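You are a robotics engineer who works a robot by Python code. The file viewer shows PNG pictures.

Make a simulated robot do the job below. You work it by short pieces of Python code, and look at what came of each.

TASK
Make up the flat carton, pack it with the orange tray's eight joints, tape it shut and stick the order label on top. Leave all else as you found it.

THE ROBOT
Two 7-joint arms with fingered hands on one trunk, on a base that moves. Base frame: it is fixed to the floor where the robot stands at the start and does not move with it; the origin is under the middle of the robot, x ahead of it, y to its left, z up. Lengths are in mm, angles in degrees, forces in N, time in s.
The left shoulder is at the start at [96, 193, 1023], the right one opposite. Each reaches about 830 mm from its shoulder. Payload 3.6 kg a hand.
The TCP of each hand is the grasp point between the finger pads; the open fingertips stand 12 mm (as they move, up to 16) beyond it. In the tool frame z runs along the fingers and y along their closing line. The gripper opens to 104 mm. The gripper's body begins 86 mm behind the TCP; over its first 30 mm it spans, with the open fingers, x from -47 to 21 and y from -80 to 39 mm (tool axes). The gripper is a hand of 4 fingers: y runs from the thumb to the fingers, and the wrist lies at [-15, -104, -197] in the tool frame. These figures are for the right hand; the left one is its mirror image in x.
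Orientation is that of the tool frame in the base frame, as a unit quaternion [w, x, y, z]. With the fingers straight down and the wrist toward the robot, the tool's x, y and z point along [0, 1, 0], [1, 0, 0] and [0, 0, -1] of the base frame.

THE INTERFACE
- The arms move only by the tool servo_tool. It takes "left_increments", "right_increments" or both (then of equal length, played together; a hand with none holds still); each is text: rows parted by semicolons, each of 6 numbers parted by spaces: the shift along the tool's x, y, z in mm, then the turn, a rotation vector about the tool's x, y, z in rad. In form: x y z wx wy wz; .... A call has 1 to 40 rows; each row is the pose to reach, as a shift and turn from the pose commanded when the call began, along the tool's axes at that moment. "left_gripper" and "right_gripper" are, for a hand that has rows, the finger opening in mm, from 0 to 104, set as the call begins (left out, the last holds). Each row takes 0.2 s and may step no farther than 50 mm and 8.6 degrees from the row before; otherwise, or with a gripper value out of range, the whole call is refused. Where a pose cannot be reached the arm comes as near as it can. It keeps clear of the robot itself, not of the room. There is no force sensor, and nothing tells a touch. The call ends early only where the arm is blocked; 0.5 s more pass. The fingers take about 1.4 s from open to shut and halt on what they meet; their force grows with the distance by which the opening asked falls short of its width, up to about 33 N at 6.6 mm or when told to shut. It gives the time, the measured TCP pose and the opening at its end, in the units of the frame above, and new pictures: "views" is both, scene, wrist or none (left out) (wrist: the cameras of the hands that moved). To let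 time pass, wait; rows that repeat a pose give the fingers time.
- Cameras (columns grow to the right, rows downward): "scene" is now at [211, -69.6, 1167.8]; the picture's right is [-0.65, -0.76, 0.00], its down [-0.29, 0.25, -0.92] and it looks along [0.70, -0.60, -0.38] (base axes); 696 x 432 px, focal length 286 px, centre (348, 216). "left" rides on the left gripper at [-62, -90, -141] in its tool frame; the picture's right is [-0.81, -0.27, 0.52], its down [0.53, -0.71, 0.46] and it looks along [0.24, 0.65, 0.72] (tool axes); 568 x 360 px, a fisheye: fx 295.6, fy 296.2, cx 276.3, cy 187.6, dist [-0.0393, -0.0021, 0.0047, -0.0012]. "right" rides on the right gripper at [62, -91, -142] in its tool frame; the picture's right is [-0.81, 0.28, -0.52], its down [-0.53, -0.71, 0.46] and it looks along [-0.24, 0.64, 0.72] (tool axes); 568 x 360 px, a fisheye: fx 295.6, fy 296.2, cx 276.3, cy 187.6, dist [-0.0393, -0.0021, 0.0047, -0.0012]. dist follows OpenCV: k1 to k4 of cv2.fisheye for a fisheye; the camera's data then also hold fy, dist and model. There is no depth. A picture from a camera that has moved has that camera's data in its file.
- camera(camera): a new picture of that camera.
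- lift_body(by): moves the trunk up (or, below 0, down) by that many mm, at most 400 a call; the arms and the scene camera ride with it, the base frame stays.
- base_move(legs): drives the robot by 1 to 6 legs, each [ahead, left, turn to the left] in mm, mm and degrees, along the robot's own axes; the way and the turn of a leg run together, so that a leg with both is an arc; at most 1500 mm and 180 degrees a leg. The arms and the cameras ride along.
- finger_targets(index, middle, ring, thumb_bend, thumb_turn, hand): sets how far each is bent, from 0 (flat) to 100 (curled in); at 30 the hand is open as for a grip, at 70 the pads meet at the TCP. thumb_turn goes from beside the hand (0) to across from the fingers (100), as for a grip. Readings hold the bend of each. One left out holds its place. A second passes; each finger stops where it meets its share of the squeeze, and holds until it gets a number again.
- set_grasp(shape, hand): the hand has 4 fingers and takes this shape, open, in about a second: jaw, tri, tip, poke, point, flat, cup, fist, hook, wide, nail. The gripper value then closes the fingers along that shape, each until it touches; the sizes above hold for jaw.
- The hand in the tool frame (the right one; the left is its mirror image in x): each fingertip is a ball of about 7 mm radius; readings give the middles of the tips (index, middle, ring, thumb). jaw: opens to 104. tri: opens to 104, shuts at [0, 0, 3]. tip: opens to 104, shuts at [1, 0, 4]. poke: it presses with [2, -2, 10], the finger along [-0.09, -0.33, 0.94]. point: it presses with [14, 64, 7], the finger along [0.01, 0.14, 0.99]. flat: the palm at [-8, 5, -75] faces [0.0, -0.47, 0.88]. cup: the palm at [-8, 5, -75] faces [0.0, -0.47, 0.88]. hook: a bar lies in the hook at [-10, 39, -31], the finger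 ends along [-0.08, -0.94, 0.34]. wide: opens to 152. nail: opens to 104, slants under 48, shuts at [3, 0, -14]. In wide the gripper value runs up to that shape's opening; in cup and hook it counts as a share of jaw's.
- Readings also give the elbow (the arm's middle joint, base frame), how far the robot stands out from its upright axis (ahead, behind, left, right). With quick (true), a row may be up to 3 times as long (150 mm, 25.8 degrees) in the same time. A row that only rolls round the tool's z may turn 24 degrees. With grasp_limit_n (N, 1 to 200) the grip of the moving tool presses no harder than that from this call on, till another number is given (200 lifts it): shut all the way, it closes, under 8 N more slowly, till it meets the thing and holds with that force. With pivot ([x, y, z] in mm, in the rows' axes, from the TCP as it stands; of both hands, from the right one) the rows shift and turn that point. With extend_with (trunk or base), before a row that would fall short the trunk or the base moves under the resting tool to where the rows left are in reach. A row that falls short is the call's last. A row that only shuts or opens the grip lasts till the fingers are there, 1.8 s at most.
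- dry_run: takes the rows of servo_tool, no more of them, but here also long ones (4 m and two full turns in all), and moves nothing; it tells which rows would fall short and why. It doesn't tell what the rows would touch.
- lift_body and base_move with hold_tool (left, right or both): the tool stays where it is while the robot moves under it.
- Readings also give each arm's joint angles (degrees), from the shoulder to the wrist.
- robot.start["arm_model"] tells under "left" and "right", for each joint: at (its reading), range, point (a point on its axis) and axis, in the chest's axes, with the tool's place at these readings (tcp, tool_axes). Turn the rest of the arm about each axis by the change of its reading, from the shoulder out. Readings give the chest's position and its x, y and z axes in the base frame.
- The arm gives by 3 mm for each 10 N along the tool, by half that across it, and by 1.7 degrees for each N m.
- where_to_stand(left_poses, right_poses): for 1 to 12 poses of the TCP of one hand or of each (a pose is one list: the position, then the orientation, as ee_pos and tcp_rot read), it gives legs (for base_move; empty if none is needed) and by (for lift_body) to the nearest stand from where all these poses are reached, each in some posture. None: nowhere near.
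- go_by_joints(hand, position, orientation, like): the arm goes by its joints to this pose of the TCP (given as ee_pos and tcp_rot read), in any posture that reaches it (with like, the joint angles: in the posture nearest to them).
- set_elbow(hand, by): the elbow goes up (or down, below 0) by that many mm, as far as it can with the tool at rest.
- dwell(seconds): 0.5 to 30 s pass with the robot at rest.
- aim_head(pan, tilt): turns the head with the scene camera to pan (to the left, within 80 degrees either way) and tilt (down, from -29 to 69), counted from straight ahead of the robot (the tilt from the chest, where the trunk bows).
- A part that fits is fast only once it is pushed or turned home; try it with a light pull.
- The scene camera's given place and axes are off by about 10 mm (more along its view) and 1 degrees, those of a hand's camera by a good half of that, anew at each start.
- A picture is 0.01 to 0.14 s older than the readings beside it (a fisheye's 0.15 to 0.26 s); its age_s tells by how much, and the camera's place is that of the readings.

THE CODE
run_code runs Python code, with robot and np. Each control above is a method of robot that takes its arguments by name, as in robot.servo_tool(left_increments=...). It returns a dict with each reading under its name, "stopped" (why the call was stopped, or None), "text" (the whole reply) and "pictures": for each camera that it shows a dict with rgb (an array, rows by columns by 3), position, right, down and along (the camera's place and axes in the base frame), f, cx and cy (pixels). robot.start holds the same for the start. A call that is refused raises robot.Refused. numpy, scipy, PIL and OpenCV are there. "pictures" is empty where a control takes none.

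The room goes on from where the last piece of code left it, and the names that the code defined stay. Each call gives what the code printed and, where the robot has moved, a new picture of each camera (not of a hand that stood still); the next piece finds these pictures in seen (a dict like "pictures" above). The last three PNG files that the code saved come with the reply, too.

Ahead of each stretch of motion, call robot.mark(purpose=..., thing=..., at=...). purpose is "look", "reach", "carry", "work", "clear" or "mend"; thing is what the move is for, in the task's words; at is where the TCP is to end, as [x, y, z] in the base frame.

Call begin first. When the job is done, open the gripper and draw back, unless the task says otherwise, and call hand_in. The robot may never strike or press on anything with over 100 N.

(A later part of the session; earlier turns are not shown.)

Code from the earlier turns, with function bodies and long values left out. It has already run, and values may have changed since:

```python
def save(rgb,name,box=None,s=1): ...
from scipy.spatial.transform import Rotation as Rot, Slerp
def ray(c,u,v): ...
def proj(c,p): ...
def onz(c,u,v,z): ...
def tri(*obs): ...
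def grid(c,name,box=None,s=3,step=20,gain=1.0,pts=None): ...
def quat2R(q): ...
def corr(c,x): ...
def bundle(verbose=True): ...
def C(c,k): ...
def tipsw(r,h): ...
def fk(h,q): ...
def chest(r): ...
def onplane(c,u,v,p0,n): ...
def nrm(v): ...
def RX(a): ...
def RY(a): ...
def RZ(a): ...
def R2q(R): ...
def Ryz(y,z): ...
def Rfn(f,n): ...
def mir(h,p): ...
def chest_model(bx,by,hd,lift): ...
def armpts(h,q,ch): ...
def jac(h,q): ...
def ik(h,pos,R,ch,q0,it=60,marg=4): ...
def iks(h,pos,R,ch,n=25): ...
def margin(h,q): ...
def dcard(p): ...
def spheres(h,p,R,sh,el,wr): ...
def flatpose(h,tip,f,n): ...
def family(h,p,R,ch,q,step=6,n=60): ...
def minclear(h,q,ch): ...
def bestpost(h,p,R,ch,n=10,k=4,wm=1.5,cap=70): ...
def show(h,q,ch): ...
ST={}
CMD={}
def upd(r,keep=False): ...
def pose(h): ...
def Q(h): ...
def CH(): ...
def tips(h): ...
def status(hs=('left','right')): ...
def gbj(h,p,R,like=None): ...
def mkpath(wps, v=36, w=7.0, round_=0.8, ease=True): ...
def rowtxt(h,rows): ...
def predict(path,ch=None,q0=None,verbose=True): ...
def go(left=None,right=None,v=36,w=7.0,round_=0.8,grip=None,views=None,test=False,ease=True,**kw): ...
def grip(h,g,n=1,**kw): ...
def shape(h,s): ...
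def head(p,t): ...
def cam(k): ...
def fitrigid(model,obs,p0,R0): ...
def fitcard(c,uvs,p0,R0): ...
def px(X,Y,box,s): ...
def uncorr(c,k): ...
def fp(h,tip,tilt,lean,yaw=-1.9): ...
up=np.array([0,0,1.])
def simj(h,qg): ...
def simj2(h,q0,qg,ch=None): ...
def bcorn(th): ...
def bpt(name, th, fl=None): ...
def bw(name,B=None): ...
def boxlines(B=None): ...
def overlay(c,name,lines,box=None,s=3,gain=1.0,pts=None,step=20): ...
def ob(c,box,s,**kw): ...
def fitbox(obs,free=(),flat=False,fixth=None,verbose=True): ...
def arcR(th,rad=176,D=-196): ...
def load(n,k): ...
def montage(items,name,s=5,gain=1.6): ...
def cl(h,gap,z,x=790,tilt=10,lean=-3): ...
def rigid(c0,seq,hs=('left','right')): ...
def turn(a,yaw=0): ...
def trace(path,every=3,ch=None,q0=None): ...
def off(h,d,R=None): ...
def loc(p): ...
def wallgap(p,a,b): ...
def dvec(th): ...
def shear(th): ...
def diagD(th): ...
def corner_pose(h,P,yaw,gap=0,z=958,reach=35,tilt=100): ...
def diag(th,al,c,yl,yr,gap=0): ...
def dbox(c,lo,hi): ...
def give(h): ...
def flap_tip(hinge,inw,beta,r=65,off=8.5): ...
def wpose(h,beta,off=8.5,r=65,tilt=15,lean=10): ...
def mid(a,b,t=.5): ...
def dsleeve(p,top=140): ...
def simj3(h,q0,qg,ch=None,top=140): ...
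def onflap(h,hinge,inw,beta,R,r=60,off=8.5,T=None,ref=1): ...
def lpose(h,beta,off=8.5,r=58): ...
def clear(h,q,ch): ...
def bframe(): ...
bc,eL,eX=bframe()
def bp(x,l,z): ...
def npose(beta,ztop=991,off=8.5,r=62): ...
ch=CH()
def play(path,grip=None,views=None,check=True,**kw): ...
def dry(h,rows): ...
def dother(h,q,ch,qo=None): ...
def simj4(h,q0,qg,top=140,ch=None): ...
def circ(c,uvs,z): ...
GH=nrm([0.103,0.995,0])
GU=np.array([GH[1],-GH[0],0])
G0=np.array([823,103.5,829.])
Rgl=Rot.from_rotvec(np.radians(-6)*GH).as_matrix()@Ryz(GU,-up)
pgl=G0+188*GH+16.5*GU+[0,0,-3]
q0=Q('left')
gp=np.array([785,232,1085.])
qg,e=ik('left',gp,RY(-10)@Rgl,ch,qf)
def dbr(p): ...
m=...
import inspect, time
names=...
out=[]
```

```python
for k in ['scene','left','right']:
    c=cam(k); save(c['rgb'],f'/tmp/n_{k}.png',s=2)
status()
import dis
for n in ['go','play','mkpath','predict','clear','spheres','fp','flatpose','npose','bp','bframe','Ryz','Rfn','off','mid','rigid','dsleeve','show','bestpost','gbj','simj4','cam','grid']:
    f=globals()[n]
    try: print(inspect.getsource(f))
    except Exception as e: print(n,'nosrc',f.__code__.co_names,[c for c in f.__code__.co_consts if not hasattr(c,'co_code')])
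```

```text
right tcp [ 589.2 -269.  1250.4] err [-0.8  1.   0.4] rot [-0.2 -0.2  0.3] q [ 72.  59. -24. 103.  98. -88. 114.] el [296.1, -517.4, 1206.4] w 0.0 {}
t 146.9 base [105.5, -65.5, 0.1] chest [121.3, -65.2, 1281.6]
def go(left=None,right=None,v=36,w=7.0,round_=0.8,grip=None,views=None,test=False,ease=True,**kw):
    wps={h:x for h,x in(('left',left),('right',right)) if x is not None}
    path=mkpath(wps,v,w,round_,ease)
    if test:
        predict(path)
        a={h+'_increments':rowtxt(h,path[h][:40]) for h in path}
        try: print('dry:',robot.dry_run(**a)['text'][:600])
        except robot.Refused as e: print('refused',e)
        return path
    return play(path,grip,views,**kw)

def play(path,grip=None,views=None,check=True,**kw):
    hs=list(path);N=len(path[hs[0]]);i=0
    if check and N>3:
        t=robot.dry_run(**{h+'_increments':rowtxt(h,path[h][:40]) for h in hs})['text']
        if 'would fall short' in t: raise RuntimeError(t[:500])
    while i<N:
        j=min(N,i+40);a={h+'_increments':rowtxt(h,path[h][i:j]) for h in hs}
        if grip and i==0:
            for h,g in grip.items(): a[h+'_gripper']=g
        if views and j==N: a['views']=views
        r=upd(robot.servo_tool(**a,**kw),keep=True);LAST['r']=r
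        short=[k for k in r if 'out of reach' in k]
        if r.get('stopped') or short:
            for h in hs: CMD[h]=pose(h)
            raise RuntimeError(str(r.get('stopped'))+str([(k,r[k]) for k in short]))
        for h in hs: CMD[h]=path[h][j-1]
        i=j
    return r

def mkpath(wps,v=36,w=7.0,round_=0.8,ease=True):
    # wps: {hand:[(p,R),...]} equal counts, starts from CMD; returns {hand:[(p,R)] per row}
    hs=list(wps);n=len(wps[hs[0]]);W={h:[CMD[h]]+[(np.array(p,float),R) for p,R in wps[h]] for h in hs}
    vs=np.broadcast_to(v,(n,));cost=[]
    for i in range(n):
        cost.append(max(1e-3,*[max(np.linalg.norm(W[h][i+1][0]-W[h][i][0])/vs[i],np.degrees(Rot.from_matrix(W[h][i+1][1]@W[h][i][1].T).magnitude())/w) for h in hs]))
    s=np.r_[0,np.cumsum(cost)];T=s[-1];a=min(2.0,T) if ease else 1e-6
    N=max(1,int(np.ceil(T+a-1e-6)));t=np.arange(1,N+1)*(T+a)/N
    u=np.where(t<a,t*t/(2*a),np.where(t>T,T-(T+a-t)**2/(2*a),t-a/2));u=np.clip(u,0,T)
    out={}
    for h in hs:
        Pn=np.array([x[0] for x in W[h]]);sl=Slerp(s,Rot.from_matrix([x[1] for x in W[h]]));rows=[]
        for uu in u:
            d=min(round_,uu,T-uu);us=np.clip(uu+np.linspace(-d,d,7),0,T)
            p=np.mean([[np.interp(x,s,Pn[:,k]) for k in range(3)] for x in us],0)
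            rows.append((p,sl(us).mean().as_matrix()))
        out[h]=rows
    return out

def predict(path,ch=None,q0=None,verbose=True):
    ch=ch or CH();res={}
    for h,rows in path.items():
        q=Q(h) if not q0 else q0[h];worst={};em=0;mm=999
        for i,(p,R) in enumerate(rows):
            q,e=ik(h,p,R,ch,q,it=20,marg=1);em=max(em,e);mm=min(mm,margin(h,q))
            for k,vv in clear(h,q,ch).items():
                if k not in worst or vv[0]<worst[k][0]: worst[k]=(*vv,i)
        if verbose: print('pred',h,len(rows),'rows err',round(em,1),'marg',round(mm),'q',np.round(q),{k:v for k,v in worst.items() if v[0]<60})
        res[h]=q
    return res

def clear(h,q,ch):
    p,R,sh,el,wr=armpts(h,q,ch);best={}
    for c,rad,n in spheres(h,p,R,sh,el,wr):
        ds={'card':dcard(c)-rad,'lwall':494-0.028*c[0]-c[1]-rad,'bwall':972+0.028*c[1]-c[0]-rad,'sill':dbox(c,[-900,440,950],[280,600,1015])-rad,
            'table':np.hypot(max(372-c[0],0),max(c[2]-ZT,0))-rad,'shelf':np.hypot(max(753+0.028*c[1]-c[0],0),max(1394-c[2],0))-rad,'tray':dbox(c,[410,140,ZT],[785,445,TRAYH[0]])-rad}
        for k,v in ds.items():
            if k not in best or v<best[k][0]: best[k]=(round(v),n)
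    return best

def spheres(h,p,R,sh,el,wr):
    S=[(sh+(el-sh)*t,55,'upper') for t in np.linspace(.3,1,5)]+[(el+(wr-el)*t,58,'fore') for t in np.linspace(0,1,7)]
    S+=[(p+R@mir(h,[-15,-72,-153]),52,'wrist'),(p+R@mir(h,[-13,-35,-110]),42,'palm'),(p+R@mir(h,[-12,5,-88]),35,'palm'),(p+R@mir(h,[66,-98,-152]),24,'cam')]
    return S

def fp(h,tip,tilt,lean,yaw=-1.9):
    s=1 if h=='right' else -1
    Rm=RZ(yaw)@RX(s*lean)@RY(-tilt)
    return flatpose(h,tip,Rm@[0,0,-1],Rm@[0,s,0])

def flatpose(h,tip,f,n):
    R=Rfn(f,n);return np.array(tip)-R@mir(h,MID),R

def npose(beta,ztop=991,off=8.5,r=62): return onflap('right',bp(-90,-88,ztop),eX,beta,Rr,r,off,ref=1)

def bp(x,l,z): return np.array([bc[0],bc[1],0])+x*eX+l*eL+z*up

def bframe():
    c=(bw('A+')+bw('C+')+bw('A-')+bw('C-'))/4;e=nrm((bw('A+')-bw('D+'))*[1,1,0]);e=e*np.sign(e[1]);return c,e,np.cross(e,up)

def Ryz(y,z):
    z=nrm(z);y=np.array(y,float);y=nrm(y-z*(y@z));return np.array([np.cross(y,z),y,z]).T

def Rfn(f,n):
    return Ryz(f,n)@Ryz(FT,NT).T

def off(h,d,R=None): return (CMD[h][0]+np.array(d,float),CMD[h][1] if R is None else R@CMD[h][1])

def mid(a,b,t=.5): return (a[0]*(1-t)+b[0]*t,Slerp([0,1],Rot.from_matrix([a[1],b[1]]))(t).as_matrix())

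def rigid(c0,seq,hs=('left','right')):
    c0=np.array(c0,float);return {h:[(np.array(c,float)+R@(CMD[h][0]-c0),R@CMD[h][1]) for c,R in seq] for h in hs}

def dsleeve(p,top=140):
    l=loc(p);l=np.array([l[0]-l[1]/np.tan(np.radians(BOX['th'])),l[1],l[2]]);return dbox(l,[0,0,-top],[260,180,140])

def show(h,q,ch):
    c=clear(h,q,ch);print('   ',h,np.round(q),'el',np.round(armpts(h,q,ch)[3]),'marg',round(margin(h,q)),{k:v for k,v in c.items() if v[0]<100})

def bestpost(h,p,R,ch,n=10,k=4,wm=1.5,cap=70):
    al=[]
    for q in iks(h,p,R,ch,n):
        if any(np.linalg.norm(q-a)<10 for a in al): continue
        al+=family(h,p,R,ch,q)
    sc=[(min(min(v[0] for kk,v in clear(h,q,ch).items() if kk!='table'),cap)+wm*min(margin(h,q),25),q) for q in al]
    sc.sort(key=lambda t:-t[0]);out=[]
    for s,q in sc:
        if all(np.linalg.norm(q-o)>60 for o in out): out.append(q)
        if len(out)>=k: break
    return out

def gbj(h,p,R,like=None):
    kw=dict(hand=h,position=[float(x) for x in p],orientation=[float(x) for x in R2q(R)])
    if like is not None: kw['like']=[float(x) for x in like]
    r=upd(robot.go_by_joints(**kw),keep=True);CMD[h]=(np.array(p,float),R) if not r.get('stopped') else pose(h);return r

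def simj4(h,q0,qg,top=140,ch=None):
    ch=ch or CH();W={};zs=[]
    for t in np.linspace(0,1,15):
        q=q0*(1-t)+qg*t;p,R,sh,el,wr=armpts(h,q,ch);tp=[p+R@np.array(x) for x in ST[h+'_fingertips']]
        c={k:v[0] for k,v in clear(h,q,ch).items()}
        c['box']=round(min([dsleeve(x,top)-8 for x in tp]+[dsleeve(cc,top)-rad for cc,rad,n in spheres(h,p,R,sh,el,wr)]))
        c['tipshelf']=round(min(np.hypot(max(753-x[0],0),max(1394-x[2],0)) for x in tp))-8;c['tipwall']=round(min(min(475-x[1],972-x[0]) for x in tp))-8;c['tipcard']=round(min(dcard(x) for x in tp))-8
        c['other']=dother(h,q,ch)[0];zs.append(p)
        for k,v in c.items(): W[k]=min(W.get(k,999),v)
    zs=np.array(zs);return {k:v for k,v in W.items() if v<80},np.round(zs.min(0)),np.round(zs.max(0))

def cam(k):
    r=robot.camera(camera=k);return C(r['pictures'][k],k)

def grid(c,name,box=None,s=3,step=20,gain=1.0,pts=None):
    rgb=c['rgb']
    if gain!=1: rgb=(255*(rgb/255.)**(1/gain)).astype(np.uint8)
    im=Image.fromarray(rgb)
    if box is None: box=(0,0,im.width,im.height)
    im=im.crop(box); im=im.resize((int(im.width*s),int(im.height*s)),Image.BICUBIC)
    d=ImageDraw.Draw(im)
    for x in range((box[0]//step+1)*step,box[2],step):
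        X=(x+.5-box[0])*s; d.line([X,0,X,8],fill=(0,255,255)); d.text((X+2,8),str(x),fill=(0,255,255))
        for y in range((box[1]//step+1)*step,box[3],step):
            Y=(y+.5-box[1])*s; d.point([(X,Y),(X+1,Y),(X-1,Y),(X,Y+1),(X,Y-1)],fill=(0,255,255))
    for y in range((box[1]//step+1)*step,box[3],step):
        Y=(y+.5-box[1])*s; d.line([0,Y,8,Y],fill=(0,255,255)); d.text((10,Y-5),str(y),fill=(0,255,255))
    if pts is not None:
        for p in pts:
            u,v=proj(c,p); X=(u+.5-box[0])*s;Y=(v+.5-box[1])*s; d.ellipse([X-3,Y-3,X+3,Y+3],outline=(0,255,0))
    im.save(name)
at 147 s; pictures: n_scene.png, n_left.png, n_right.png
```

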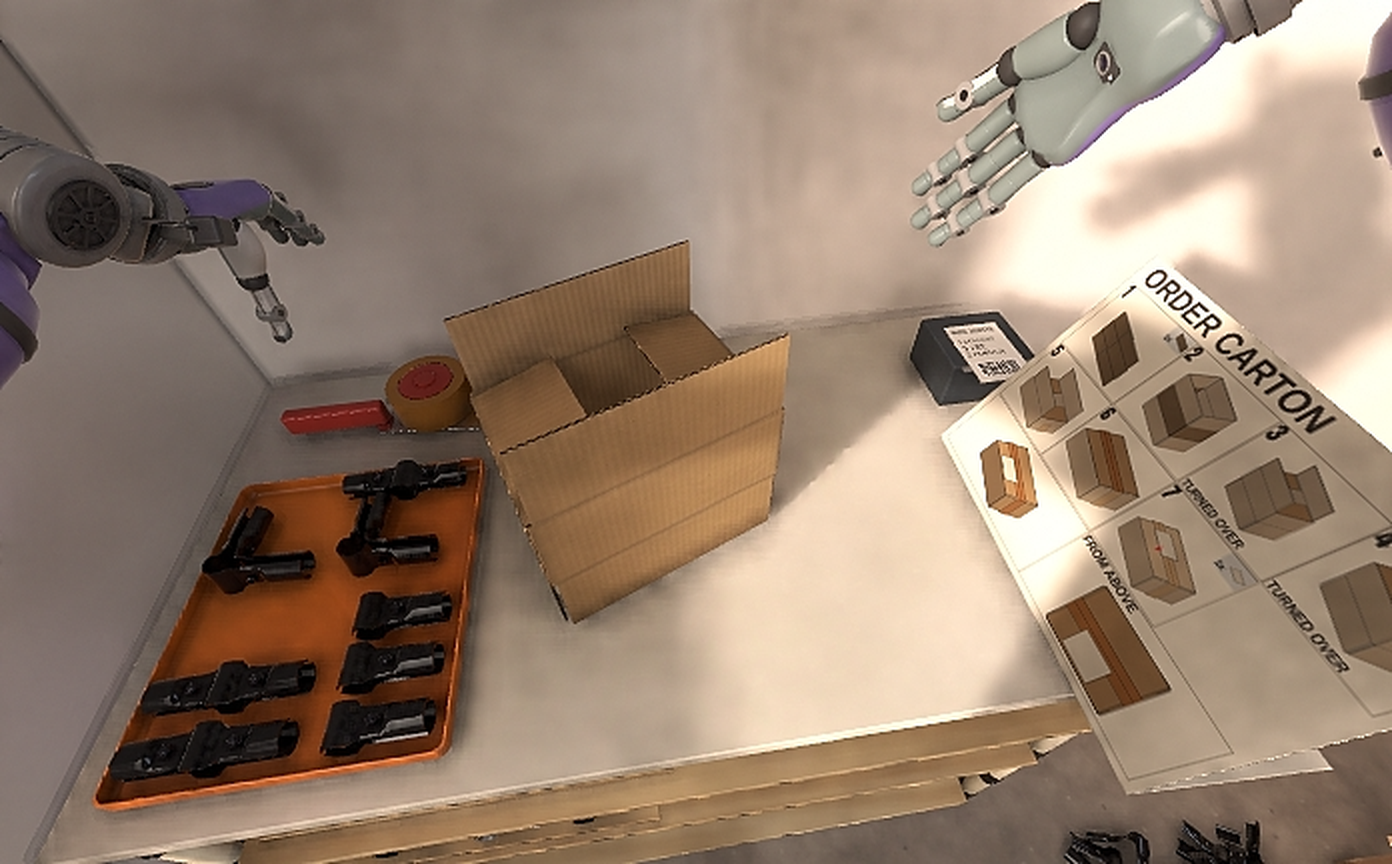

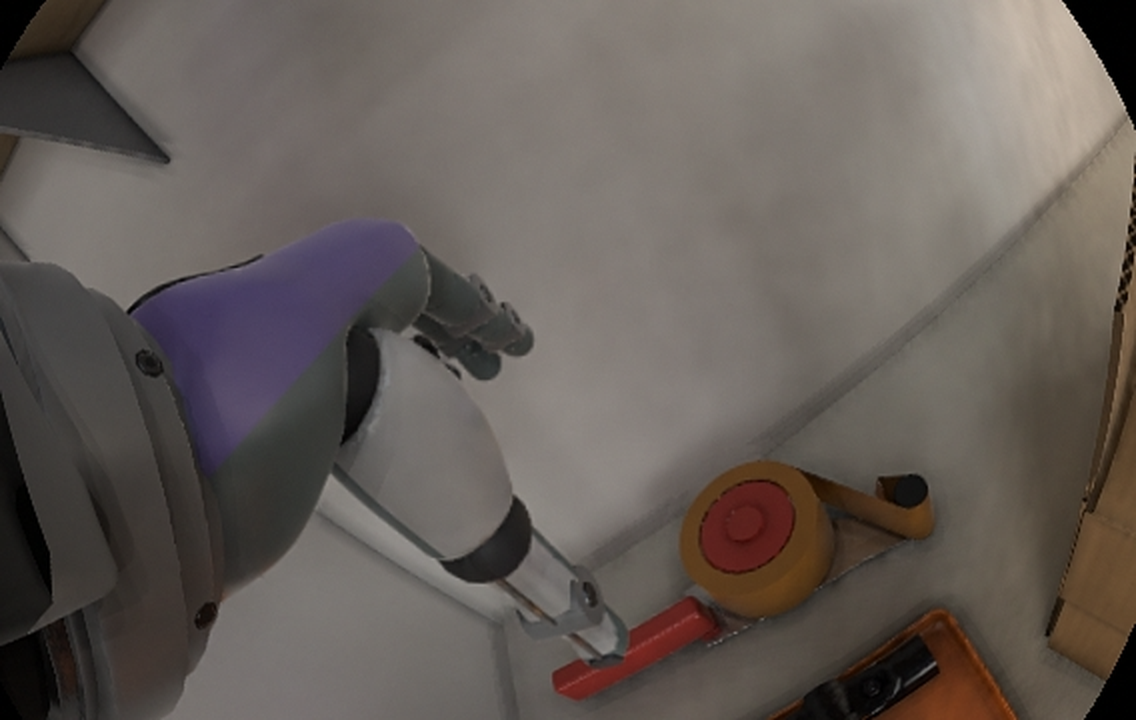

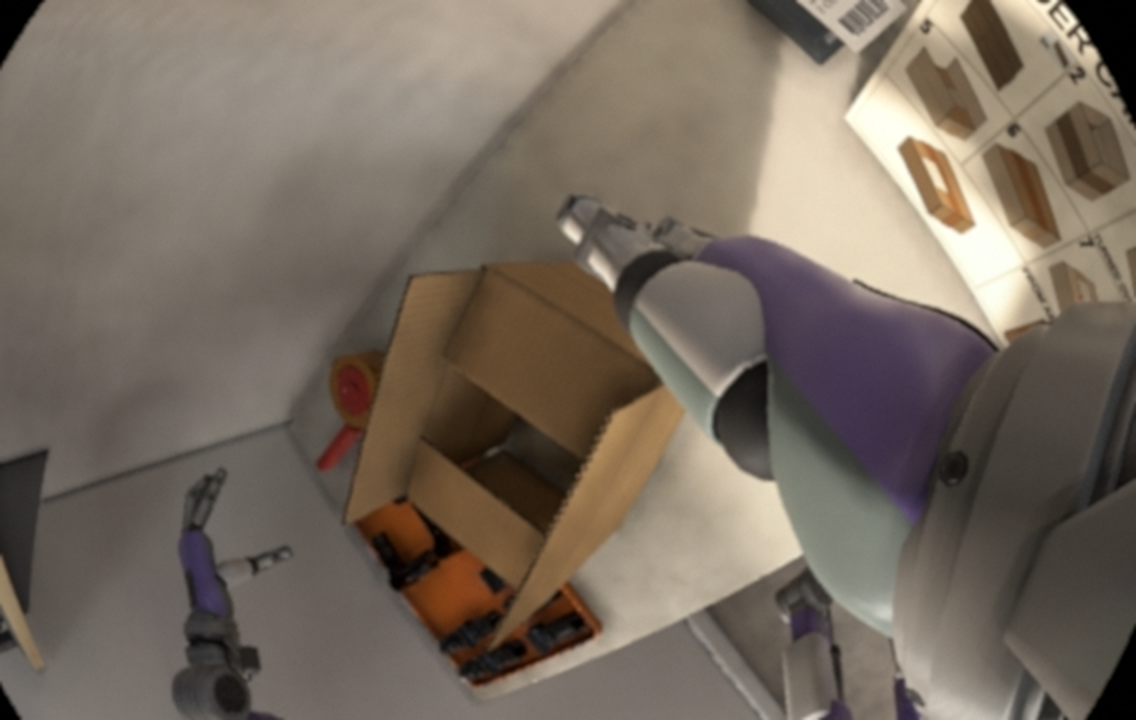

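```python
def gunR(phi,eL_=None):
    e=eL if eL_ is None else eL_;ex=np.cross(e,up);H=np.cos(np.radians(phi))*e+np.sin(np.radians(phi))*up;N=-ex
    return np.array([np.cross(H,N),H,N]).T
GS=[((0,0,n),13) for n in(-14,14)]+[((25,11,n),10) for n in(-16,16)]+[((54+28*np.cos(a),110+28*np.sin(a),0),29) for a in np.arange(8)*np.pi/4]+[((16.5,h,0),18) for h in np.linspace(175,278,5)]+[((10,h,-22),12) for h in (20,45,70,140,165)]
def gsph(Gp,GR): return [(Gp+GR@np.array(c,float),r,'gun') for c,r in GS]
def tapepath(c,e,ztop,phis=(105,95,85,60,40)):
    P=lambda l,z:np.array([c[0],c[1],0])+l*e+z*up
    K=[(P(-142,ztop-50),phis[0]),(P(-142,ztop),phis[1]),(P(-130,ztop+12),phis[1]),(P(0,ztop+12),phis[2]),(P(130,ztop+12),phis[3]),(P(142,ztop),phis[3]-5),(P(142,ztop-55),phis[4])]
    return [(p,gunR(f,e)) for p,f in K]
def grasp_in_gun(kind,om,tilt=0):
    # tool pose in the gun frame; om: angle of tool y from +U towards +H
    y=np.array([np.cos(np.radians(om)),np.sin(np.radians(om)),0]);R=Ryz(y,[0,0,-1])@RX(tilt)
    return (np.array([16.5,192,-3.]) if kind=='handle' else np.array([54,110,-2.])),R
def testpath(h,G,g,ch,n=8):
    poses=[(Gp+GR@g[0],GR@g[1]) for Gp,GR in G];best=None
    for q in bestpost(h,*poses[3],ch,n=n,k=3):
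        res={};mm=999;em=0;W={}
        for rng in (range(3,-1,-1),range(3,len(poses))):
            qq=q.copy()
            for i in rng:
                qq,e=ik(h,*poses[i],ch,qq,it=40,marg=1);res[i]=qq;mm=min(mm,margin(h,qq));em=max(em,e)
                for k,v in clear(h,qq,ch).items(): W[k]=min(W.get(k,999),v[0])
        sc=min(mm,20)*2+min(min(W.values()),50)-em*5
        if best is None or sc>best[0]: best=(sc,mm,em,W,res)
    return best
t0=time.time()
for yaw in (20,45):
  e=RZ(yaw)@[0,1,0];G=tapepath(bc,e,991)
  for kind,om in (('handle',180),('handle',0),('roll',180),('roll',140),('roll',220),('roll',0),('roll',-40)):
    b=testpath('right',G,grasp_in_gun(kind,om),chest_model(105,-65,0,250))
    if b is None: print(yaw,kind,om,None);continue
    print(yaw,kind,om,'marg',round(b[1]),'err',round(b[2]),{k:v for k,v in b[3].items() if v<70},np.round(b[4][0]),np.round(b[4][6]))
print(time.time()-t0)
```

```text
20 handle 180 marg 20 err 0 {} [  99.   56. -113.   80.   47.   49.  -39.] [ 77.  -3. -87.  99.   9. -63. -70.]
20 handle 0 marg 1 err 25 {} [ 67.  46. -69. 110. 163.  75.   8.] [ 56. -22. -98.  55. 109.  97. -35.]
20 roll 180 marg 18 err 0 {} [ 50.  41. -38.  62. -18.  53.  -8.] [ 117.   -2. -129.  107.    5.  -49.  -12.]
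20 roll 140 marg 31 err 0 {} [ 61.  42. -75.  55.  44.  66. -14.] [ 39.   8. -52. 104.  21. -27. -94.]
20 roll 220 marg 14 err 0 {} [ 102.   53. -123.   78.   34.   34.  -61.] [ 112.   -9. -120.  101.   34.  -70.  -65.]
20 roll 0 marg 12 err 0 {'tray': 66} [ 53.  41. -62.  98. 150.  64.  13.] [  60.  -11. -100.   65.  112.  100.  -30.]
20 roll -40 marg 2 err 0 {} [ 32.   8.  -4. 104.   1. -60. 149.] [ 35. -21. -64.  68. -86. -82. 167.]
45 handle 180 marg 15 err 35 {} [ 91.  26. -97.  23.  17.  85.  -6.] [ 113.    9. -122.  126.   -3.  -42.  -29.]
45 handle 0 marg 17 err 0 {} [ 58.  35. -44.  88.  -1. -32. 155.] [ 42.   5. -92.  98. -91. -75. 142.]
45 roll 180 marg 1 err 71 {} [  82.   17. -107.    3.   27.   95.  -11.] [ 103.   27. -116.  121.    1.  -25.  -50.]
45 roll 140 marg 1 err 72 {} [ 76.  15. -70.   3.  14.  93.  21.] [ 72.  35. -90. 112. -11.   4. -29.]
45 roll 220 marg 1 err 34 {} [ 82.  28. -68.  29. -31.  73. -30.] [  88.   21. -100.  125. -163.   65.   75.]
45 roll 0 marg 13 err 0 {} [ 50.  26. -35.  74. -10. -17. 152.] [  25.   10.  -63.   97. -111.  -49.  159.]
45 roll -40 marg 15 err 0 {} [ 51.  18. -15.  75.  39. -47. 123.] [ 17.   2. -59. 107. -83. -51. 157.]
7.285384654998779
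at 147 s; pictures: none, as the robot has not moved
```

```python
JAWT=np.array([[5.5,58.8,3.2],[-10.8,59.6,3.1],[-26.9,59,.5],[-.5,-58.7,1.8]]) # right hand
FLATT=np.array([[12.2,95.6,-25.2],[-9.6,106.4,-18.7],[-32,97.2,-24.2],[40.9,57.1,-46.8]])
def handsph(h,p,R,T):
    S=[]
    base=np.array([[8,35,-65],[-10,38,-65],[-29,35,-65],[8,-30,-90]],float)
    for t,b in zip(T,base):
        for f in (0,.3,.6,.85): S.append((p+R@mir(h,np.array(t)*(1-f)+b*f),8+7*f,'fing'))
    return S
def armsph(h,q,ch,T):
    A=armpts(h,q,ch);return spheres(h,*A)+handsph(h,A[0],A[1],T)
def sdist(Sa,Sb):
    a=np.array([s[0] for s in Sa]);b=np.array([s[0] for s in Sb]);ra=np.array([s[1] for s in Sa]);rb=np.array([s[1] for s in Sb])
    D=np.linalg.norm(a[:,None]-b[None],axis=2)-ra[:,None]-rb[None];i,j=np.unravel_index(D.argmin(),D.shape);return round(D[i,j]),Sa[i][2],Sb[j][2]
def dense(G,n=3):
    out=[]
    for a,b in zip(G[:-1],G[1:]): out+=[mid(a,b,t) for t in np.arange(n)/n]
    return out+[G[-1]]
def holder_search(c,yaw,ztop,ch,Ssweep,Tl=JAWT,ls=(40,90),top=4):
    e=RZ(yaw)@[0,1,0];ex=np.cross(e,up);res=[]
    for l in ls:
      for az in (-150,-120,-90,-60,-30):   # direction of tool y in box frame (0=+eX, -90=-eL)
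        for pit in (0,20,40):
          for lean in (0,20,40):
            y=np.cos(np.radians(az))*ex+np.sin(np.radians(az))*e
            R=Rot.from_rotvec(e*np.radians(lean)).as_matrix()@Ryz(y,-up)@RX(-pit)
            tp=np.array([R@mir('left',t) for t in Tl]);k=tp[:,2].argmin()
            if k==3 and tp[:3,2].min()-tp[3,2]>3: pass
            p=np.array([c[0],c[1],ztop+8])+l*e+65*ex-tp[k]
            hs=handsph('left',p,R,Tl)+spheres('left',p,R,p,p,p)[-4:]
            d0=sdist(hs,Ssweep)[0]
            if d0<5: continue
            for q in iks('left',p,R,ch,4):
                fam=family('left',p,R,ch,q,step=15,n=12)
                for qq in fam:
                    d=sdist(armsph('left',qq,ch,Tl),Ssweep);cl_=min(v[0] for v in clear('left',qq,ch).values())
                    res.append((min(d[0],cl_,30)+min(margin('left',qq),15),l,az,pit,lean,k,d,cl_,np.round(qq)))
                break
    res.sort(key=lambda t:-t[0]);seen_=set();out=[]
    for r in res:
        if r[1:5] in seen_: continue
        seen_.add(r[1:5]);out.append(r)
    return out[:top]
t0=time.time()
for yaw,by,kind,om in ((20,-65,'handle',180),(20,-170,'handle',180),(45,-65,'handle',0),(45,-170,'handle',0)):
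    ch=chest_model(105,by,0,250);e=RZ(yaw)@[0,1,0];G=tapepath(bc,e,991);g=grasp_in_gun(kind,om);b=testpath('right',G,g,ch)
    print(yaw,by,kind,om,'marg',round(b[1]),'err',round(b[2]),{k:v for k,v in b[3].items() if v<70})
    Ts=JAWT*[1,.35,1];S=[]
    for i in range(3,7): S+=armsph('right',b[4][i],ch,Ts)
    for Gp,GR in dense(G[3:]): S+=gsph(Gp,GR)
    for r in holder_search(bc,yaw,991,ch,S): print('   ',r)
print(time.time()-t0)
```

```text
20 -65 handle 180 marg 20 err 0 {}
    (-36, 90, -120, 0, 0, np.int64(0), (-51, 'fore', 'gun'), 139, array([  98.,   -3.,   91.,   20.,  -56., -100., -116.]))
20 -170 handle 180 marg 1 err 3 {'card': 51}
45 -65 handle 0 marg 16 err 0 {}
    (45, 90, -90, 20, 40, np.int64(3), (30, 'fing', 'gun'), 118, array([ 81.,  40., -77.,  67., 138., -42., -32.]))
    (43, 90, -150, 0, 0, np.int64(0), (28, 'fing', 'gun'), 147, array([ 92.,  31., -77.,  51., 114., -85., -88.]))
    (41, 90, -120, 0, 0, np.int64(0), (26, 'fing', 'gun'), 106, array([ 69.,  41., -46.,  84.,  88., -77., -46.]))
    (41, 90, -120, 40, 40, np.int64(3), (26, 'fore', 'gun'), 130, array([  88.,   32., -115.,   46.,   36.,   73.,   85.]))
45 -170 handle 0 marg 9 err 0 {}
    (41, 90, -120, 0, 0, np.int64(0), (26, 'fing', 'gun'), 160, array([ 106.,   56., -106.,   75.,  131.,  -58.,  -72.]))
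    (np.float64(21.030879018791467), 40, -120, 0, 0, np.int64(0), (7, 'fore', 'gun'), 167, array([ 118.,   41., -133.,   66.,  -23.,   52.,   97.]))
    (3, 40, -90, 40, 40, np.int64(3), (-12, 'fore', 'gun'), 177, array([  99.,   44., -123.,   63., -140.,  -42.,  -90.]))
    (2, 90, -90, 20, 40, np.int64(3), (-13, 'fore', 'gun'), 192, array([ 82.,  46., -79.,  56., 149., -56., -44.]))
9.797492504119873
at 147 s; pictures: none, as the robot has not moved
```

```python
t0=time.time()
print('RIGHT')
for yaw in (45,60,75,90):
  e=RZ(yaw)@[0,1,0]
  for c in ((650,-66),(650,-160)):
    for kind,om in (('handle',0),('roll',0)):
      G=tapepath(c,e,991);b=testpath('right',G,grasp_in_gun(kind,om),chest_model(105,-65,0,250),n=6)
      if b is None: print(yaw,kind,om,None);continue
      print(yaw,c,kind,om,'marg',round(b[1]),'err',round(b[2]),{k:v for k,v in b[3].items() if v<70},np.round(b[4][0]),np.round(b[4][6]))
print('LEFT')
for yaw in (-30,-45,-60,-75,-90):
  e=RZ(yaw)@[0,1,0]
  for c in ((560,-66),(560,-160),(640,-66)):
    for kind,om in (('handle',0),):
      G=tapepath(c,e,991);b=testpath('left',G,grasp_in_gun(kind,om),chest_model(105,-65,0,250),n=6)
      if b is None: print(yaw,kind,om,None);continue
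      print(yaw,c,kind,om,'marg',round(b[1]),'err',round(b[2]),{k:v for k,v in b[3].items() if v<70},np.round(b[4][0]),np.round(b[4][6]))
print(time.time()-t0)
```

```text
RIGHT
45 (650, -66) handle 0 marg 15 err 0 {} [ 59.  36. -46.  88.  -2. -32. 157.] [ 44.   5. -94.  98. -90. -77. 142.]
45 (650, -66) roll 0 marg 7 err 0 {} [ 55.  32. -48.  74. 157.  19.  -5.] [ 40.  15. -81.  97.  84.  65. -26.]
45 (650, -160) handle 0 marg 10 err 0 {} [ 61.  47. -47.  84.   8. -20. 156.] [ 33.  22. -82. 113. -98. -66. 146.]
45 (650, -160) roll 0 marg 12 err 0 {} [ 47.  29. -22.  68.  46. -12.  91.] [ -5. -11. -16. 108. -30.  28.  63.]
60 (650, -66) handle 0 marg 9 err 0 {} [ 76.  34. -66.  70.  21. -10. 147.] [  28.   23.  -79.  115. -106.  -50.  155.]
60 (650, -66) roll 0 marg 21 err 0 {} [ 60.  15. -27.  50.  92. -16.  38.] [  4.   7. -34. 107.   0.  24.  45.]
60 (650, -160) handle 0 marg 1 err 2 {} [ 88.  44. -88.  64.  51.   6. 133.] [-22. -12. -12. 124. -60.  42.  97.]
60 (650, -160) roll 0 marg 16 err 0 {} [  87.   32. -107.   41.   62.   25.  135.] [  1.  20. -26. 113.   4.  27.  54.]
75 (650, -66) handle 0 marg 3 err 0 {} [ 103.   19. -127.   42.   64.   27.  149.] [ -8.  17. -31. 123. -27.  27.  79.]
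75 (650, -66) roll 0 marg 1 err 24 {} [  85.    4. -106.    3.   28.   40.  169.] [  2.  10. -21. 109. -38.  35.  97.]
75 (650, -160) handle 0 marg 1 err 2 {} [  75.   10.    6.   33. -103.   52. -157.] [   8.   53.  -51.  125. -141.  -42. -149.]
75 (650, -160) roll 0 marg 1 err 33 {} [  74.   11.   -0.   20.  -90.   44. -171.] [  23.   51.  -55.  110. -141.  -45. -137.]
90 (650, -66) handle 0 marg 1 err 35 {} [ 90.   0. -48.   3. 136. -51.   3.] [-10.  10.  -6. 121. 127. -56. -58.]
90 (650, -66) roll 0 marg 1 err 74 {} [  88.    0. -120.    3.   32.   49.  171.] [ 17.  36. -36. 104.  -6.  42.  88.]
90 (650, -160) handle 0 marg 11 err 38 {'card': 65} [  99.   17. -126.   23. -143.  -50.   -5.] [  41.   71.  -84.  118. -142.  -62. -132.]
90 (650, -160) roll 0 marg 1 err 82 {'card': 54} [  87.    8. -131.    3.   43.   57.  171.] [ 47.  61. -80. 101.  36.  62.  61.]
LEFT
-30 (560, -66) handle 0 marg 8 err 0 {} [  28.    4.  -50.  131.   22.  -55. -106.] [  43.   20.   10.   57.  131.  -77. -145.]
-30 (560, -160) handle 0 marg 20 err 0 {'lwall': 58} [ 68.   3. -84. 116.  -2. -47. -47.] [ 63.  45. -72.  69.  34.  59. -12.]
-30 (640, -66) handle 0 marg 21 err 17 {} [ 67.  21. -74. 118.  17. -33. -62.] [  79.   31. -101.   23.   49.   84.    6.]
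-45 (560, -66) handle 0 marg 4 err 32 {} [ 114.   23. -126.  137.  -42.  -39.   22.] [ 76.  20. -40.   6. -16.  98.  22.]
-45 (560, -160) handle 0 marg 16 err 10 {} [ 102.   10. -112.  125.  -22.  -37.    3.] [ 72.  18. -57.  22.   1.  83.  16.]
-45 (640, -66) handle 0 marg 21 err 88 {} [  93.   33. -100.  123.  -14.  -11.  -15.] [ 78.  27. -74.  23.  14.  82.  19.]
-60 (560, -66) handle 0 marg 6 err 92 {} [  93.   45. -105.  138.  -14.    0.  -22.] [ 81.  24. -87.  23.  22.  92.  21.]
-60 (560, -160) handle 0 marg 15 err 80 {} [ 100.   22. -110.  129.  -38.  -14.   10.] [ 77.  15. -63.  23.  -1.  85.  23.]
-60 (640, -66) handle 0 marg 1 err 155 {} [  98.   42. -105.  122.    3.   14.  -33.] [ 84.  13. -97.   3.  30.  97.  24.]
-75 (560, -66) handle 0 marg 3 err 147 {'lwall': 60} [ 71.  55. -78. 133. -42.  36.   3.] [ 83.   9. -62.   5.  -7. 104.  32.]
-75 (560, -160) handle 0 marg 2 err 143 {} [ 73.  35. -81. 128. -63.  28.  24.] [ 83.   1. -53.   4. -16.  99.  29.]
-75 (640, -66) handle 0 marg 18 err 210 {} [ 90.  49. -94. 116. -19.  42. -16.] [ 84.  17. -82.  23.  10.  91.  28.]
-90 (560, -66) handle 0 marg 12 err 187 {'lwall': 48} [ 91.  58. -97. 124. -21.  57. -20.] [ 85.  14. -89.  26.  13.  97.  28.]
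-90 (560, -160) handle 0 marg 12 err 195 {} [  40.   21.  -36.  121.  111.  -81. -155.] [  76.   -1.  -22.   23.  136.  -97. -138.]
-90 handle 0 None
14.712462425231934
at 147 s; pictures: none, as the robot has not moved
```

```python
GR0=np.array([GU,GH,up]).T
def gl_pose(Gp,GR,hh=188,tilt=10,n=-3):
    return Gp+GR@np.array([16.5,hh,n]),GR@Ryz([1,0,0],[0,0,-1])@RX(-tilt)
p_,R_=gl_pose(G0,GR0);print(np.round(p_),np.round(R_,2))
for by,lift in ((-35,150),(-35,170),(-20,160),(-50,150)):
    ch=chest_model(105.5,by,0,lift);print('base',by,lift)
    dz=lift-250;d=np.array([0,by+65.5,dz])
    for h in ('left','right'):
        q,e=ik(h,CMD[h][0]+d,CMD[h][1],ch,Q(h));print(round(e),end='');show(h,q,ch)
        if h=='left': ql=q
    for t in np.linspace(0,1,8):
        pp=mid((CMD['left'][0]+d,CMD['left'][1]),(p_,R_),t);ql,e=ik('left',*pp,ch,ql)
    print(round(e),end='');show('left',ql,ch)
```

```text
[859. 289. 826.] [[ 0.1  1.   0.2]
 [ 1.  -0.1 -0. ]
 [ 0.   0.2 -1. ]]
base -35 150
0    left [ 91.  52. -60.  83.  53. -50.  26.] el [ 364.  390. 1107.] marg 61 {'lwall': (35, 'fore'), 'sill': (76, 'fore')}
0    right [ 76.  62. -19. 109. 100. -88. 116.] el [ 302. -497. 1104.] marg 27 {'card': (53, 'fore')}
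4    left [ 93.  19. -55.  11.  82. -32. -31.] el [ 452.  241. 1086.] marg 9 {'table': (78, 'palm'), 'tray': (44, 'palm')}
base -35 170
0    left [ 90.  51. -60.  82.  53. -50.  25.] el [ 362.  387. 1128.] marg 62 {'lwall': (39, 'fore'), 'sill': (91, 'fore')}
0    right [ 75.  62. -20. 108.  99. -88. 116.] el [ 301. -496. 1124.] marg 27 {'card': (65, 'fore')}
29    left [ 90.  27. -83.  25.  99. -24. -18.] el [ 430.  273. 1089.] marg 23 {'table': (67, 'palm'), 'tray': (31, 'palm')}
base -20 160
0    left [ 90.  52. -60.  82.  53. -50.  26.] el [ 363.  404. 1117.] marg 62 {'lwall': (22, 'fore'), 'sill': (79, 'fore')}
0    right [ 76.  62. -19. 108. 100. -88. 116.] el [ 301. -481. 1114.] marg 27 {'card': (72, 'fore')}
7    left [ 93.  16. -61.   7.  89. -30. -33.] el [ 454.  237. 1094.] marg 5 {'table': (76, 'palm'), 'tray': (41, 'palm')}
base -50 150
0    left [ 91.  52. -60.  83.  53. -50.  26.] el [ 364.  375. 1107.] marg 61 {'lwall': (50, 'fore'), 'sill': (82, 'fore')}
0    right [ 76.  62. -19. 109. 100. -88. 116.] el [ 302. -512. 1104.] marg 27 {'card': (40, 'fore')}
11    left [ 95.  18. -62.   6.  96. -32. -41.] el [ 457.  214. 1091.] marg 4 {'bwall': (99, 'palm'), 'table': (80, 'palm'), 'tray': (45, 'palm')}
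at 147 s; pictures: none, as the robot has not moved
```

```python
for tilt in (10,14):
  p_,R_=gl_pose(G0,GR0,tilt=tilt)
  for by,lift in ((-65.5,110),(-45,120),(-35,130),(-35,110)):
    ch=chest_model(105.5,by,0,lift);print('tilt',tilt,'base',by,lift)
    dz=lift-250;d=np.array([0,by+65.5,dz])
    ql,e=ik('left',CMD['left'][0]+d,CMD['left'][1],ch,Q('left'));show('left',ql,ch)
    if tilt==10:
      q,e=ik('right',CMD['right'][0]+d,CMD['right'][1],ch,Q('right'));show('right',q,ch)
      q,e=ik('right',CMD['right'][0]+d*[0,1,0],CMD['right'][1],ch,Q('right'));print('hold',end='');show('right',q,ch)
    for t in np.linspace(0,1,8):
        pp=mid((CMD['left'][0]+d,CMD['left'][1]),(p_,R_),t);ql,e=ik('left',*pp,ch,ql)
    print(round(e),end='');show('left',ql,ch)
```

```text
tilt 10 base -65.5 110
    left [ 93.  54. -59.  86.  52. -51.  27.] el [ 366.  366. 1064.] marg 58 {'lwall': (60, 'fore'), 'sill': (66, 'fore')}
    right [ 78.  64. -17. 111. 101. -88. 117.] el [ 305. -532. 1063.] marg 27 {'card': (4, 'fore')}
hold    right [ 109.   52.  -23.   95.  102. -107.  125.] el [ 376. -496. 1134.] marg 8 {'card': (74, 'fore')}
0    left [ 96.  30. -57.  28.  77. -38. -19.] el [ 443.  263. 1048.] marg 26 {'lwall': (98, 'fore'), 'bwall': (96, 'palm'), 'table': (78, 'palm'), 'tray': (44, 'palm')}
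tilt 10 base -45 120
    left [ 92.  53. -59.  86.  52. -51.  27.] el [ 366.  385. 1075.] marg 58 {'lwall': (41, 'fore'), 'sill': (60, 'fore')}
    right [ 77.  63. -17. 110. 101. -88. 117.] el [ 304. -510. 1073.] marg 27 {'card': (28, 'fore')}
hold    right [ 106.   53.  -23.   96.  102. -106.  125.] el [ 371. -478. 1137.] marg 9 {'card': (91, 'fore')}
0    left [ 94.  29. -59.  30.  74. -36. -15.] el [ 442.  278. 1052.] marg 28 {'lwall': (98, 'fore'), 'bwall': (96, 'palm'), 'table': (78, 'palm'), 'tray': (44, 'palm')}
tilt 10 base -35 130
    left [ 92.  53. -59.  85.  52. -51.  27.] el [ 365.  394. 1085.] marg 59 {'lwall': (32, 'fore'), 'sill': (62, 'fore')}
    right [ 77.  63. -18. 110. 100. -88. 117.] el [ 303. -499. 1083.] marg 27 {'card': (42, 'fore')}
hold    right [ 103.   53.  -23.   97.  102. -105.  124.] el [ 365. -470. 1141.] marg 10 {}
0    left [ 93.  27. -59.  27.  74. -35. -16.] el [ 443.  277. 1059.] marg 25 {'lwall': (98, 'fore'), 'bwall': (96, 'palm'), 'table': (78, 'palm'), 'tray': (44, 'palm')}
tilt 10 base -35 110
    left [ 93.  54. -59.  86.  52. -51.  27.] el [ 366.  396. 1064.] marg 58 {'lwall': (29, 'fore'), 'sill': (51, 'fore')}
    right [ 78.  64. -17. 111. 101. -88. 117.] el [ 305. -501. 1063.] marg 27 {'card': (31, 'fore')}
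hold    right [ 109.   52.  -23.   95.  102. -107.  125.] el [ 376. -465. 1134.] marg 8 {}
0    left [ 94.  31. -60.  37.  69. -38.  -7.] el [ 437.  301. 1041.] marg 35 {'lwall': (98, 'fore'), 'bwall': (96, 'palm'), 'table': (78, 'palm'), 'tray': (44, 'palm')}
tilt 14 base -65.5 110
    left [ 93.  54. -59.  86.  52. -51.  27.] el [ 366.  366. 1064.] marg 58 {'lwall': (60, 'fore'), 'sill': (66, 'fore')}
0    left [ 93.  34. -58.  37.  75. -33. -14.] el [ 428.  284. 1036.] marg 35 {'lwall': (97, 'fore'), 'table': (77, 'palm'), 'tray': (39, 'palm')}
tilt 14 base -45 120
    left [ 92.  53. -59.  86.  52. -51.  27.] el [ 366.  385. 1075.] marg 58 {'lwall': (41, 'fore'), 'sill': (60, 'fore')}
0    left [ 91.  33. -60.  38.  72. -32.  -9.] el [ 427.  297. 1041.] marg 36 {'lwall': (97, 'fore'), 'table': (77, 'palm'), 'tray': (39, 'palm')}
tilt 14 base -35 130
    left [ 92.  53. -59.  85.  52. -51.  27.] el [ 365.  394. 1085.] marg 59 {'lwall': (32, 'fore'), 'sill': (62, 'fore')}
0    left [ 90.  31. -60.  36.  72. -31.  -9.] el [ 428.  298. 1048.] marg 34 {'lwall': (97, 'fore'), 'table': (77, 'palm'), 'tray': (39, 'palm')}
tilt 14 base -35 110
    left [ 93.  54. -59.  86.  52. -51.  27.] el [ 366.  396. 1064.] marg 58 {'lwall': (29, 'fore'), 'sill': (51, 'fore')}
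0    left [ 92.  35. -61.  43.  67. -33.  -2.] el [ 425.  316. 1032.] marg 41 {'lwall': (97, 'fore'), 'table': (77, 'palm'), 'tray': (39, 'palm')}
at 147 s; pictures: none, as the robot has not moved
```

```python
pgl,Rgl=gl_pose(G0,GR0,hh=187,tilt=13,n=0)
robot.mark(purpose='reach',thing='tape gun',at=[float(x) for x in pgl])
r=upd(robot.lift_body(by=-130,hold_tool='right'));print(r['stopped']);status()
pre=(pgl-Rgl[:,2]*62,Rgl)
path=go(left=[pre,(pgl,Rgl)],test=True)
```

```text
None
left tcp [785.6 231.5 956.4] err [0. 0. 0.] rot [0. 0. 0.] q [ 81.  45. -31.  89.  44. -64.  16.] el [376.1, 340.1, 1009.2] w 103.7 {}
right tcp [ 589.9 -268.3 1251.7] err [0. 0. 0.] rot [0. 0. 0.] q [ 112.   53.  -22.   97.  103. -108.  126.] el [383.5, -500.2, 1130.1] w 0.0 {}
t 149.6 base [105.5, -65.5, 0.1] chest [165.8, -64.3, 1145.3]
pred left 7 rows err 0.3 marg 40 q [ 88.  31. -33.  42.  55. -43. -15.] {'tray': (43, 'palm', 6)}
dry: every row is in reach
left fingertips at the last pose, as now bent (base frame): [[915.0, 276.0, 838.0], [917.0, 293.0, 837.0], [918.0, 309.0, 841.0], [801.0, 294.0, 812.0]]
at 150 s; pictures: scene, left
```

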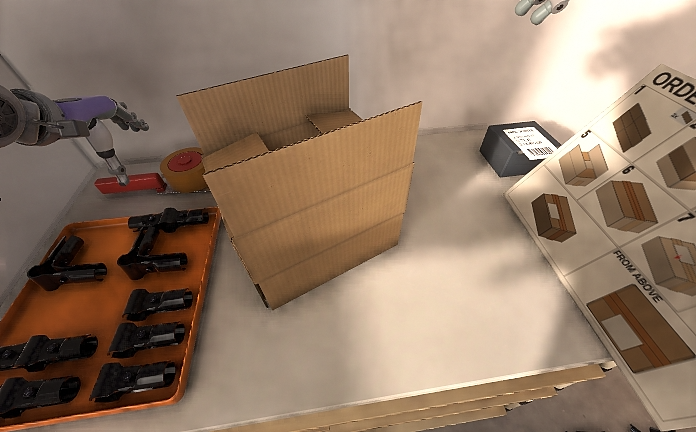

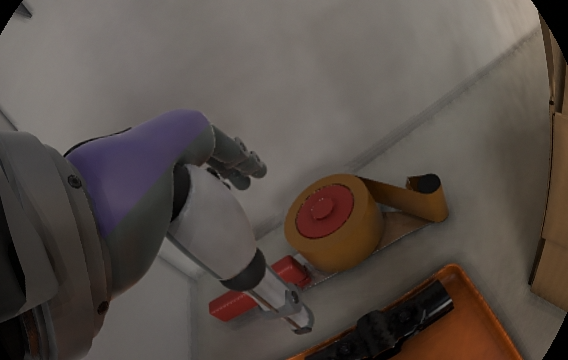

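```python
def gunlines(Gp,GR):
    P=lambda u,h,n:Gp+GR@np.array([u,h,n],float);L=[]
    for (u,h,r,n) in((54,110,54,25),(0,0,12,25),(54,110,54,-25)):
        a=np.linspace(0,2*np.pi,25);pts=[P(u+r*np.cos(t),h+r*np.sin(t),n) for t in a];L+=list(zip(pts[:-1],pts[1:]))
    for n in(16,-15):
        c=[P(5,161,n),P(28,161,n),P(28,292,n),P(5,292,n)];L+=[(c[i],c[(i+1)%4]) for i in range(4)]
    L+=[(P(25,11,-25),P(25,11,25))]
    return L
cL=cam('left');cS=cam('scene')
overlay(cL,'/tmp/a.png',gunlines(G0,GR0),box=(190,140,470,350),s=4,gain=1.5)
overlay(cS,'/tmp/b.png',gunlines(G0,GR0),box=(70,120,250,220),s=6,gain=1.3)
```

```text
at 150 s; pictures: a.png, b.png
```

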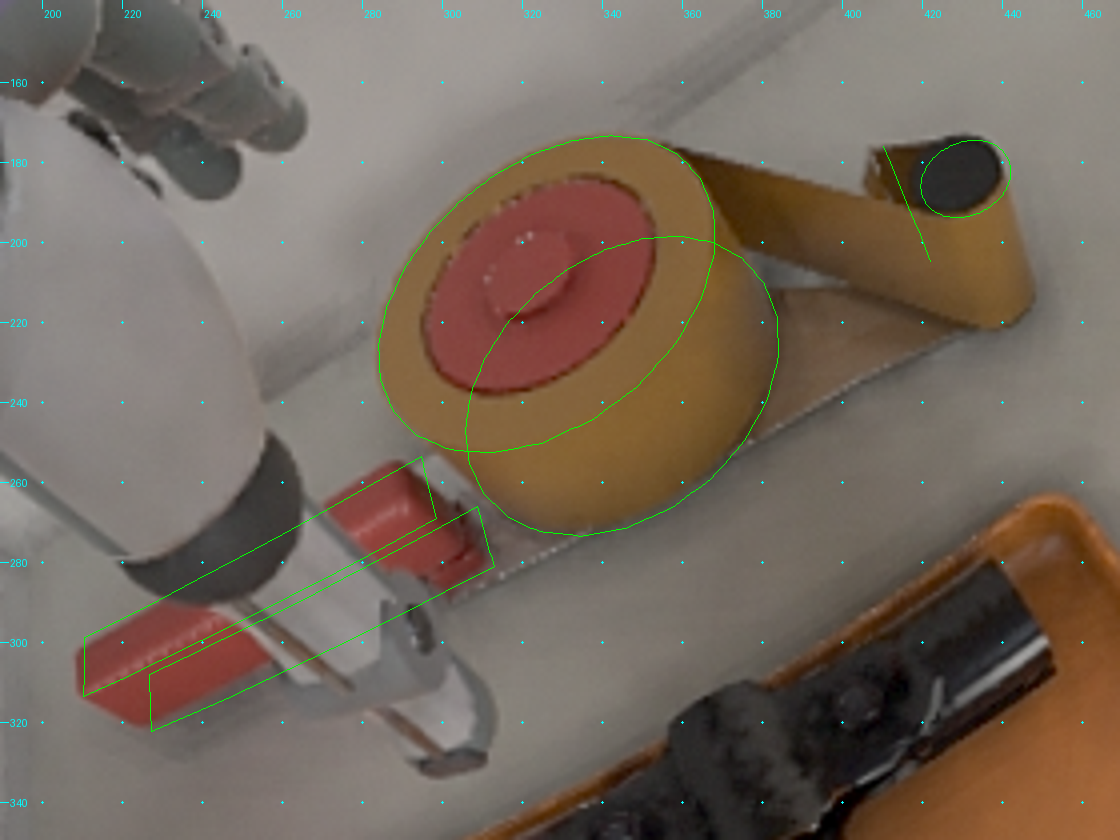

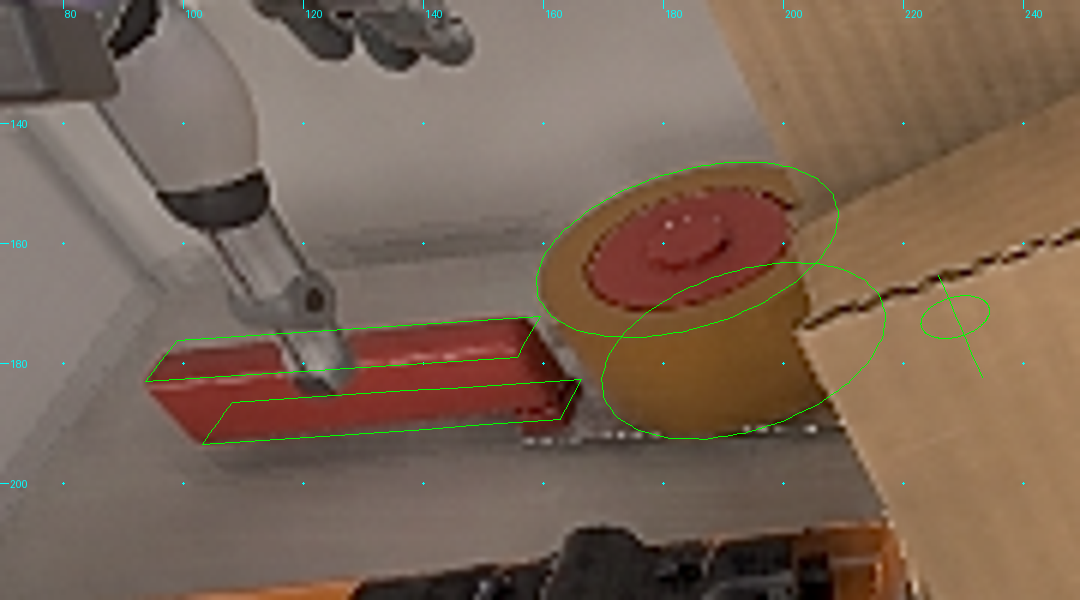

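```python
pgl=pgl+[0,1,0]
go(left=[(pgl-Rgl[:,2]*62,Rgl),(pgl,Rgl)],v=[36,24],grip={'left':54});status(('left',))
grip('left',0,grasp_limit_n=200);status(('left',));print(np.round(tips('left')),ST['left_bend'])
```

```text
left tcp [856.6 288.2 829.4] err [-2.1 -0.6  0.4] rot [ 0.  -0.2 -0.2] q [ 87.  32. -32.  43.  55. -43. -15.] el [424.7, 280.8, 1006.2] w 53.3 {'tray': (41, 'palm')}
t 151.7 base [105.5, -65.5, 0.1] chest [165.8, -64.4, 1145.4]
left tcp [856.2 289.5 828. ] err [-2.5  0.7 -1. ] rot [ 0.1 -0.1 -0. ] q [ 87.  32. -32.  43.  55. -43. -15.] el [424.7, 280.8, 1006.2] w 19.1 {'tray': (40, 'palm')}
t 154.4 base [105.5, -65.5, 0.1] chest [166.0, -64.2, 1145.4]
[[877. 281. 829.]
 [877. 297. 828.]
 [879. 314. 833.]
 [847. 289. 824.]] [59.0, 60.0, 61.0, 66.0, 100.0]
at 154 s; pictures: scene, left
```

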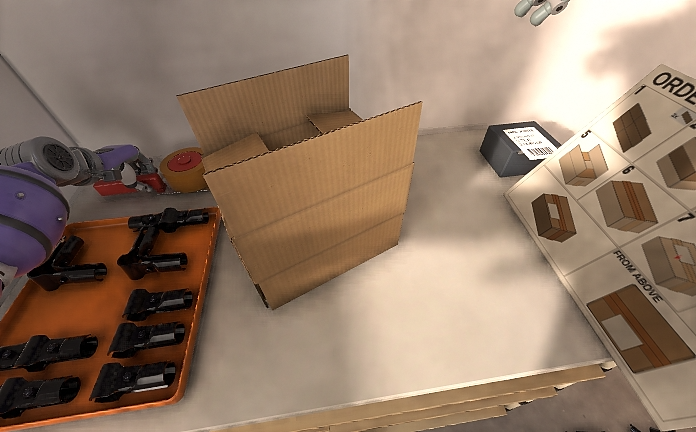

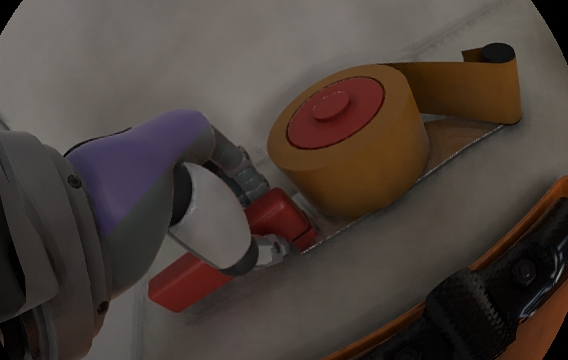

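```python
cL0=cam('left');P0=pose('left')
robot.mark(purpose='carry',thing='tape gun',at=[440,-180,829])
go(left=[off('left',[-12,0,45])],v=15);status(('left',));print(np.round(tips('left')),ST['left_bend'])
cL=cam('left');P1=pose('left')
Gp=P1[0]+P1[1]@P0[1].T@(G0-P0[0]);GR=P1[1]@P0[1].T@GR0
overlay(cL0,'/tmp/a.png',gunlines(G0,GR0),s=2,gain=1.5)
overlay(cL,'/tmp/b.png',gunlines(Gp,GR),s=2,gain=1.5)
```

```text
left tcp [846.4 289.7 870.4] err [-0.3  0.9 -3.6] rot [ 0.4 -0.  -0.1] q [ 87.  36. -32.  54.  52. -50.  -8.] el [417.5, 296.8, 1012.6] w 18.7 {}
t 155.9 base [105.5, -65.5, 0.1] chest [166.1, -64.2, 1145.3]
[[867. 281. 871.]
 [868. 297. 871.]
 [868. 315. 875.]
 [837. 289. 866.]] [59.0, 61.0, 62.0, 66.0, 100.0]
at 156 s; pictures: scene, left, a.png, b.png
```

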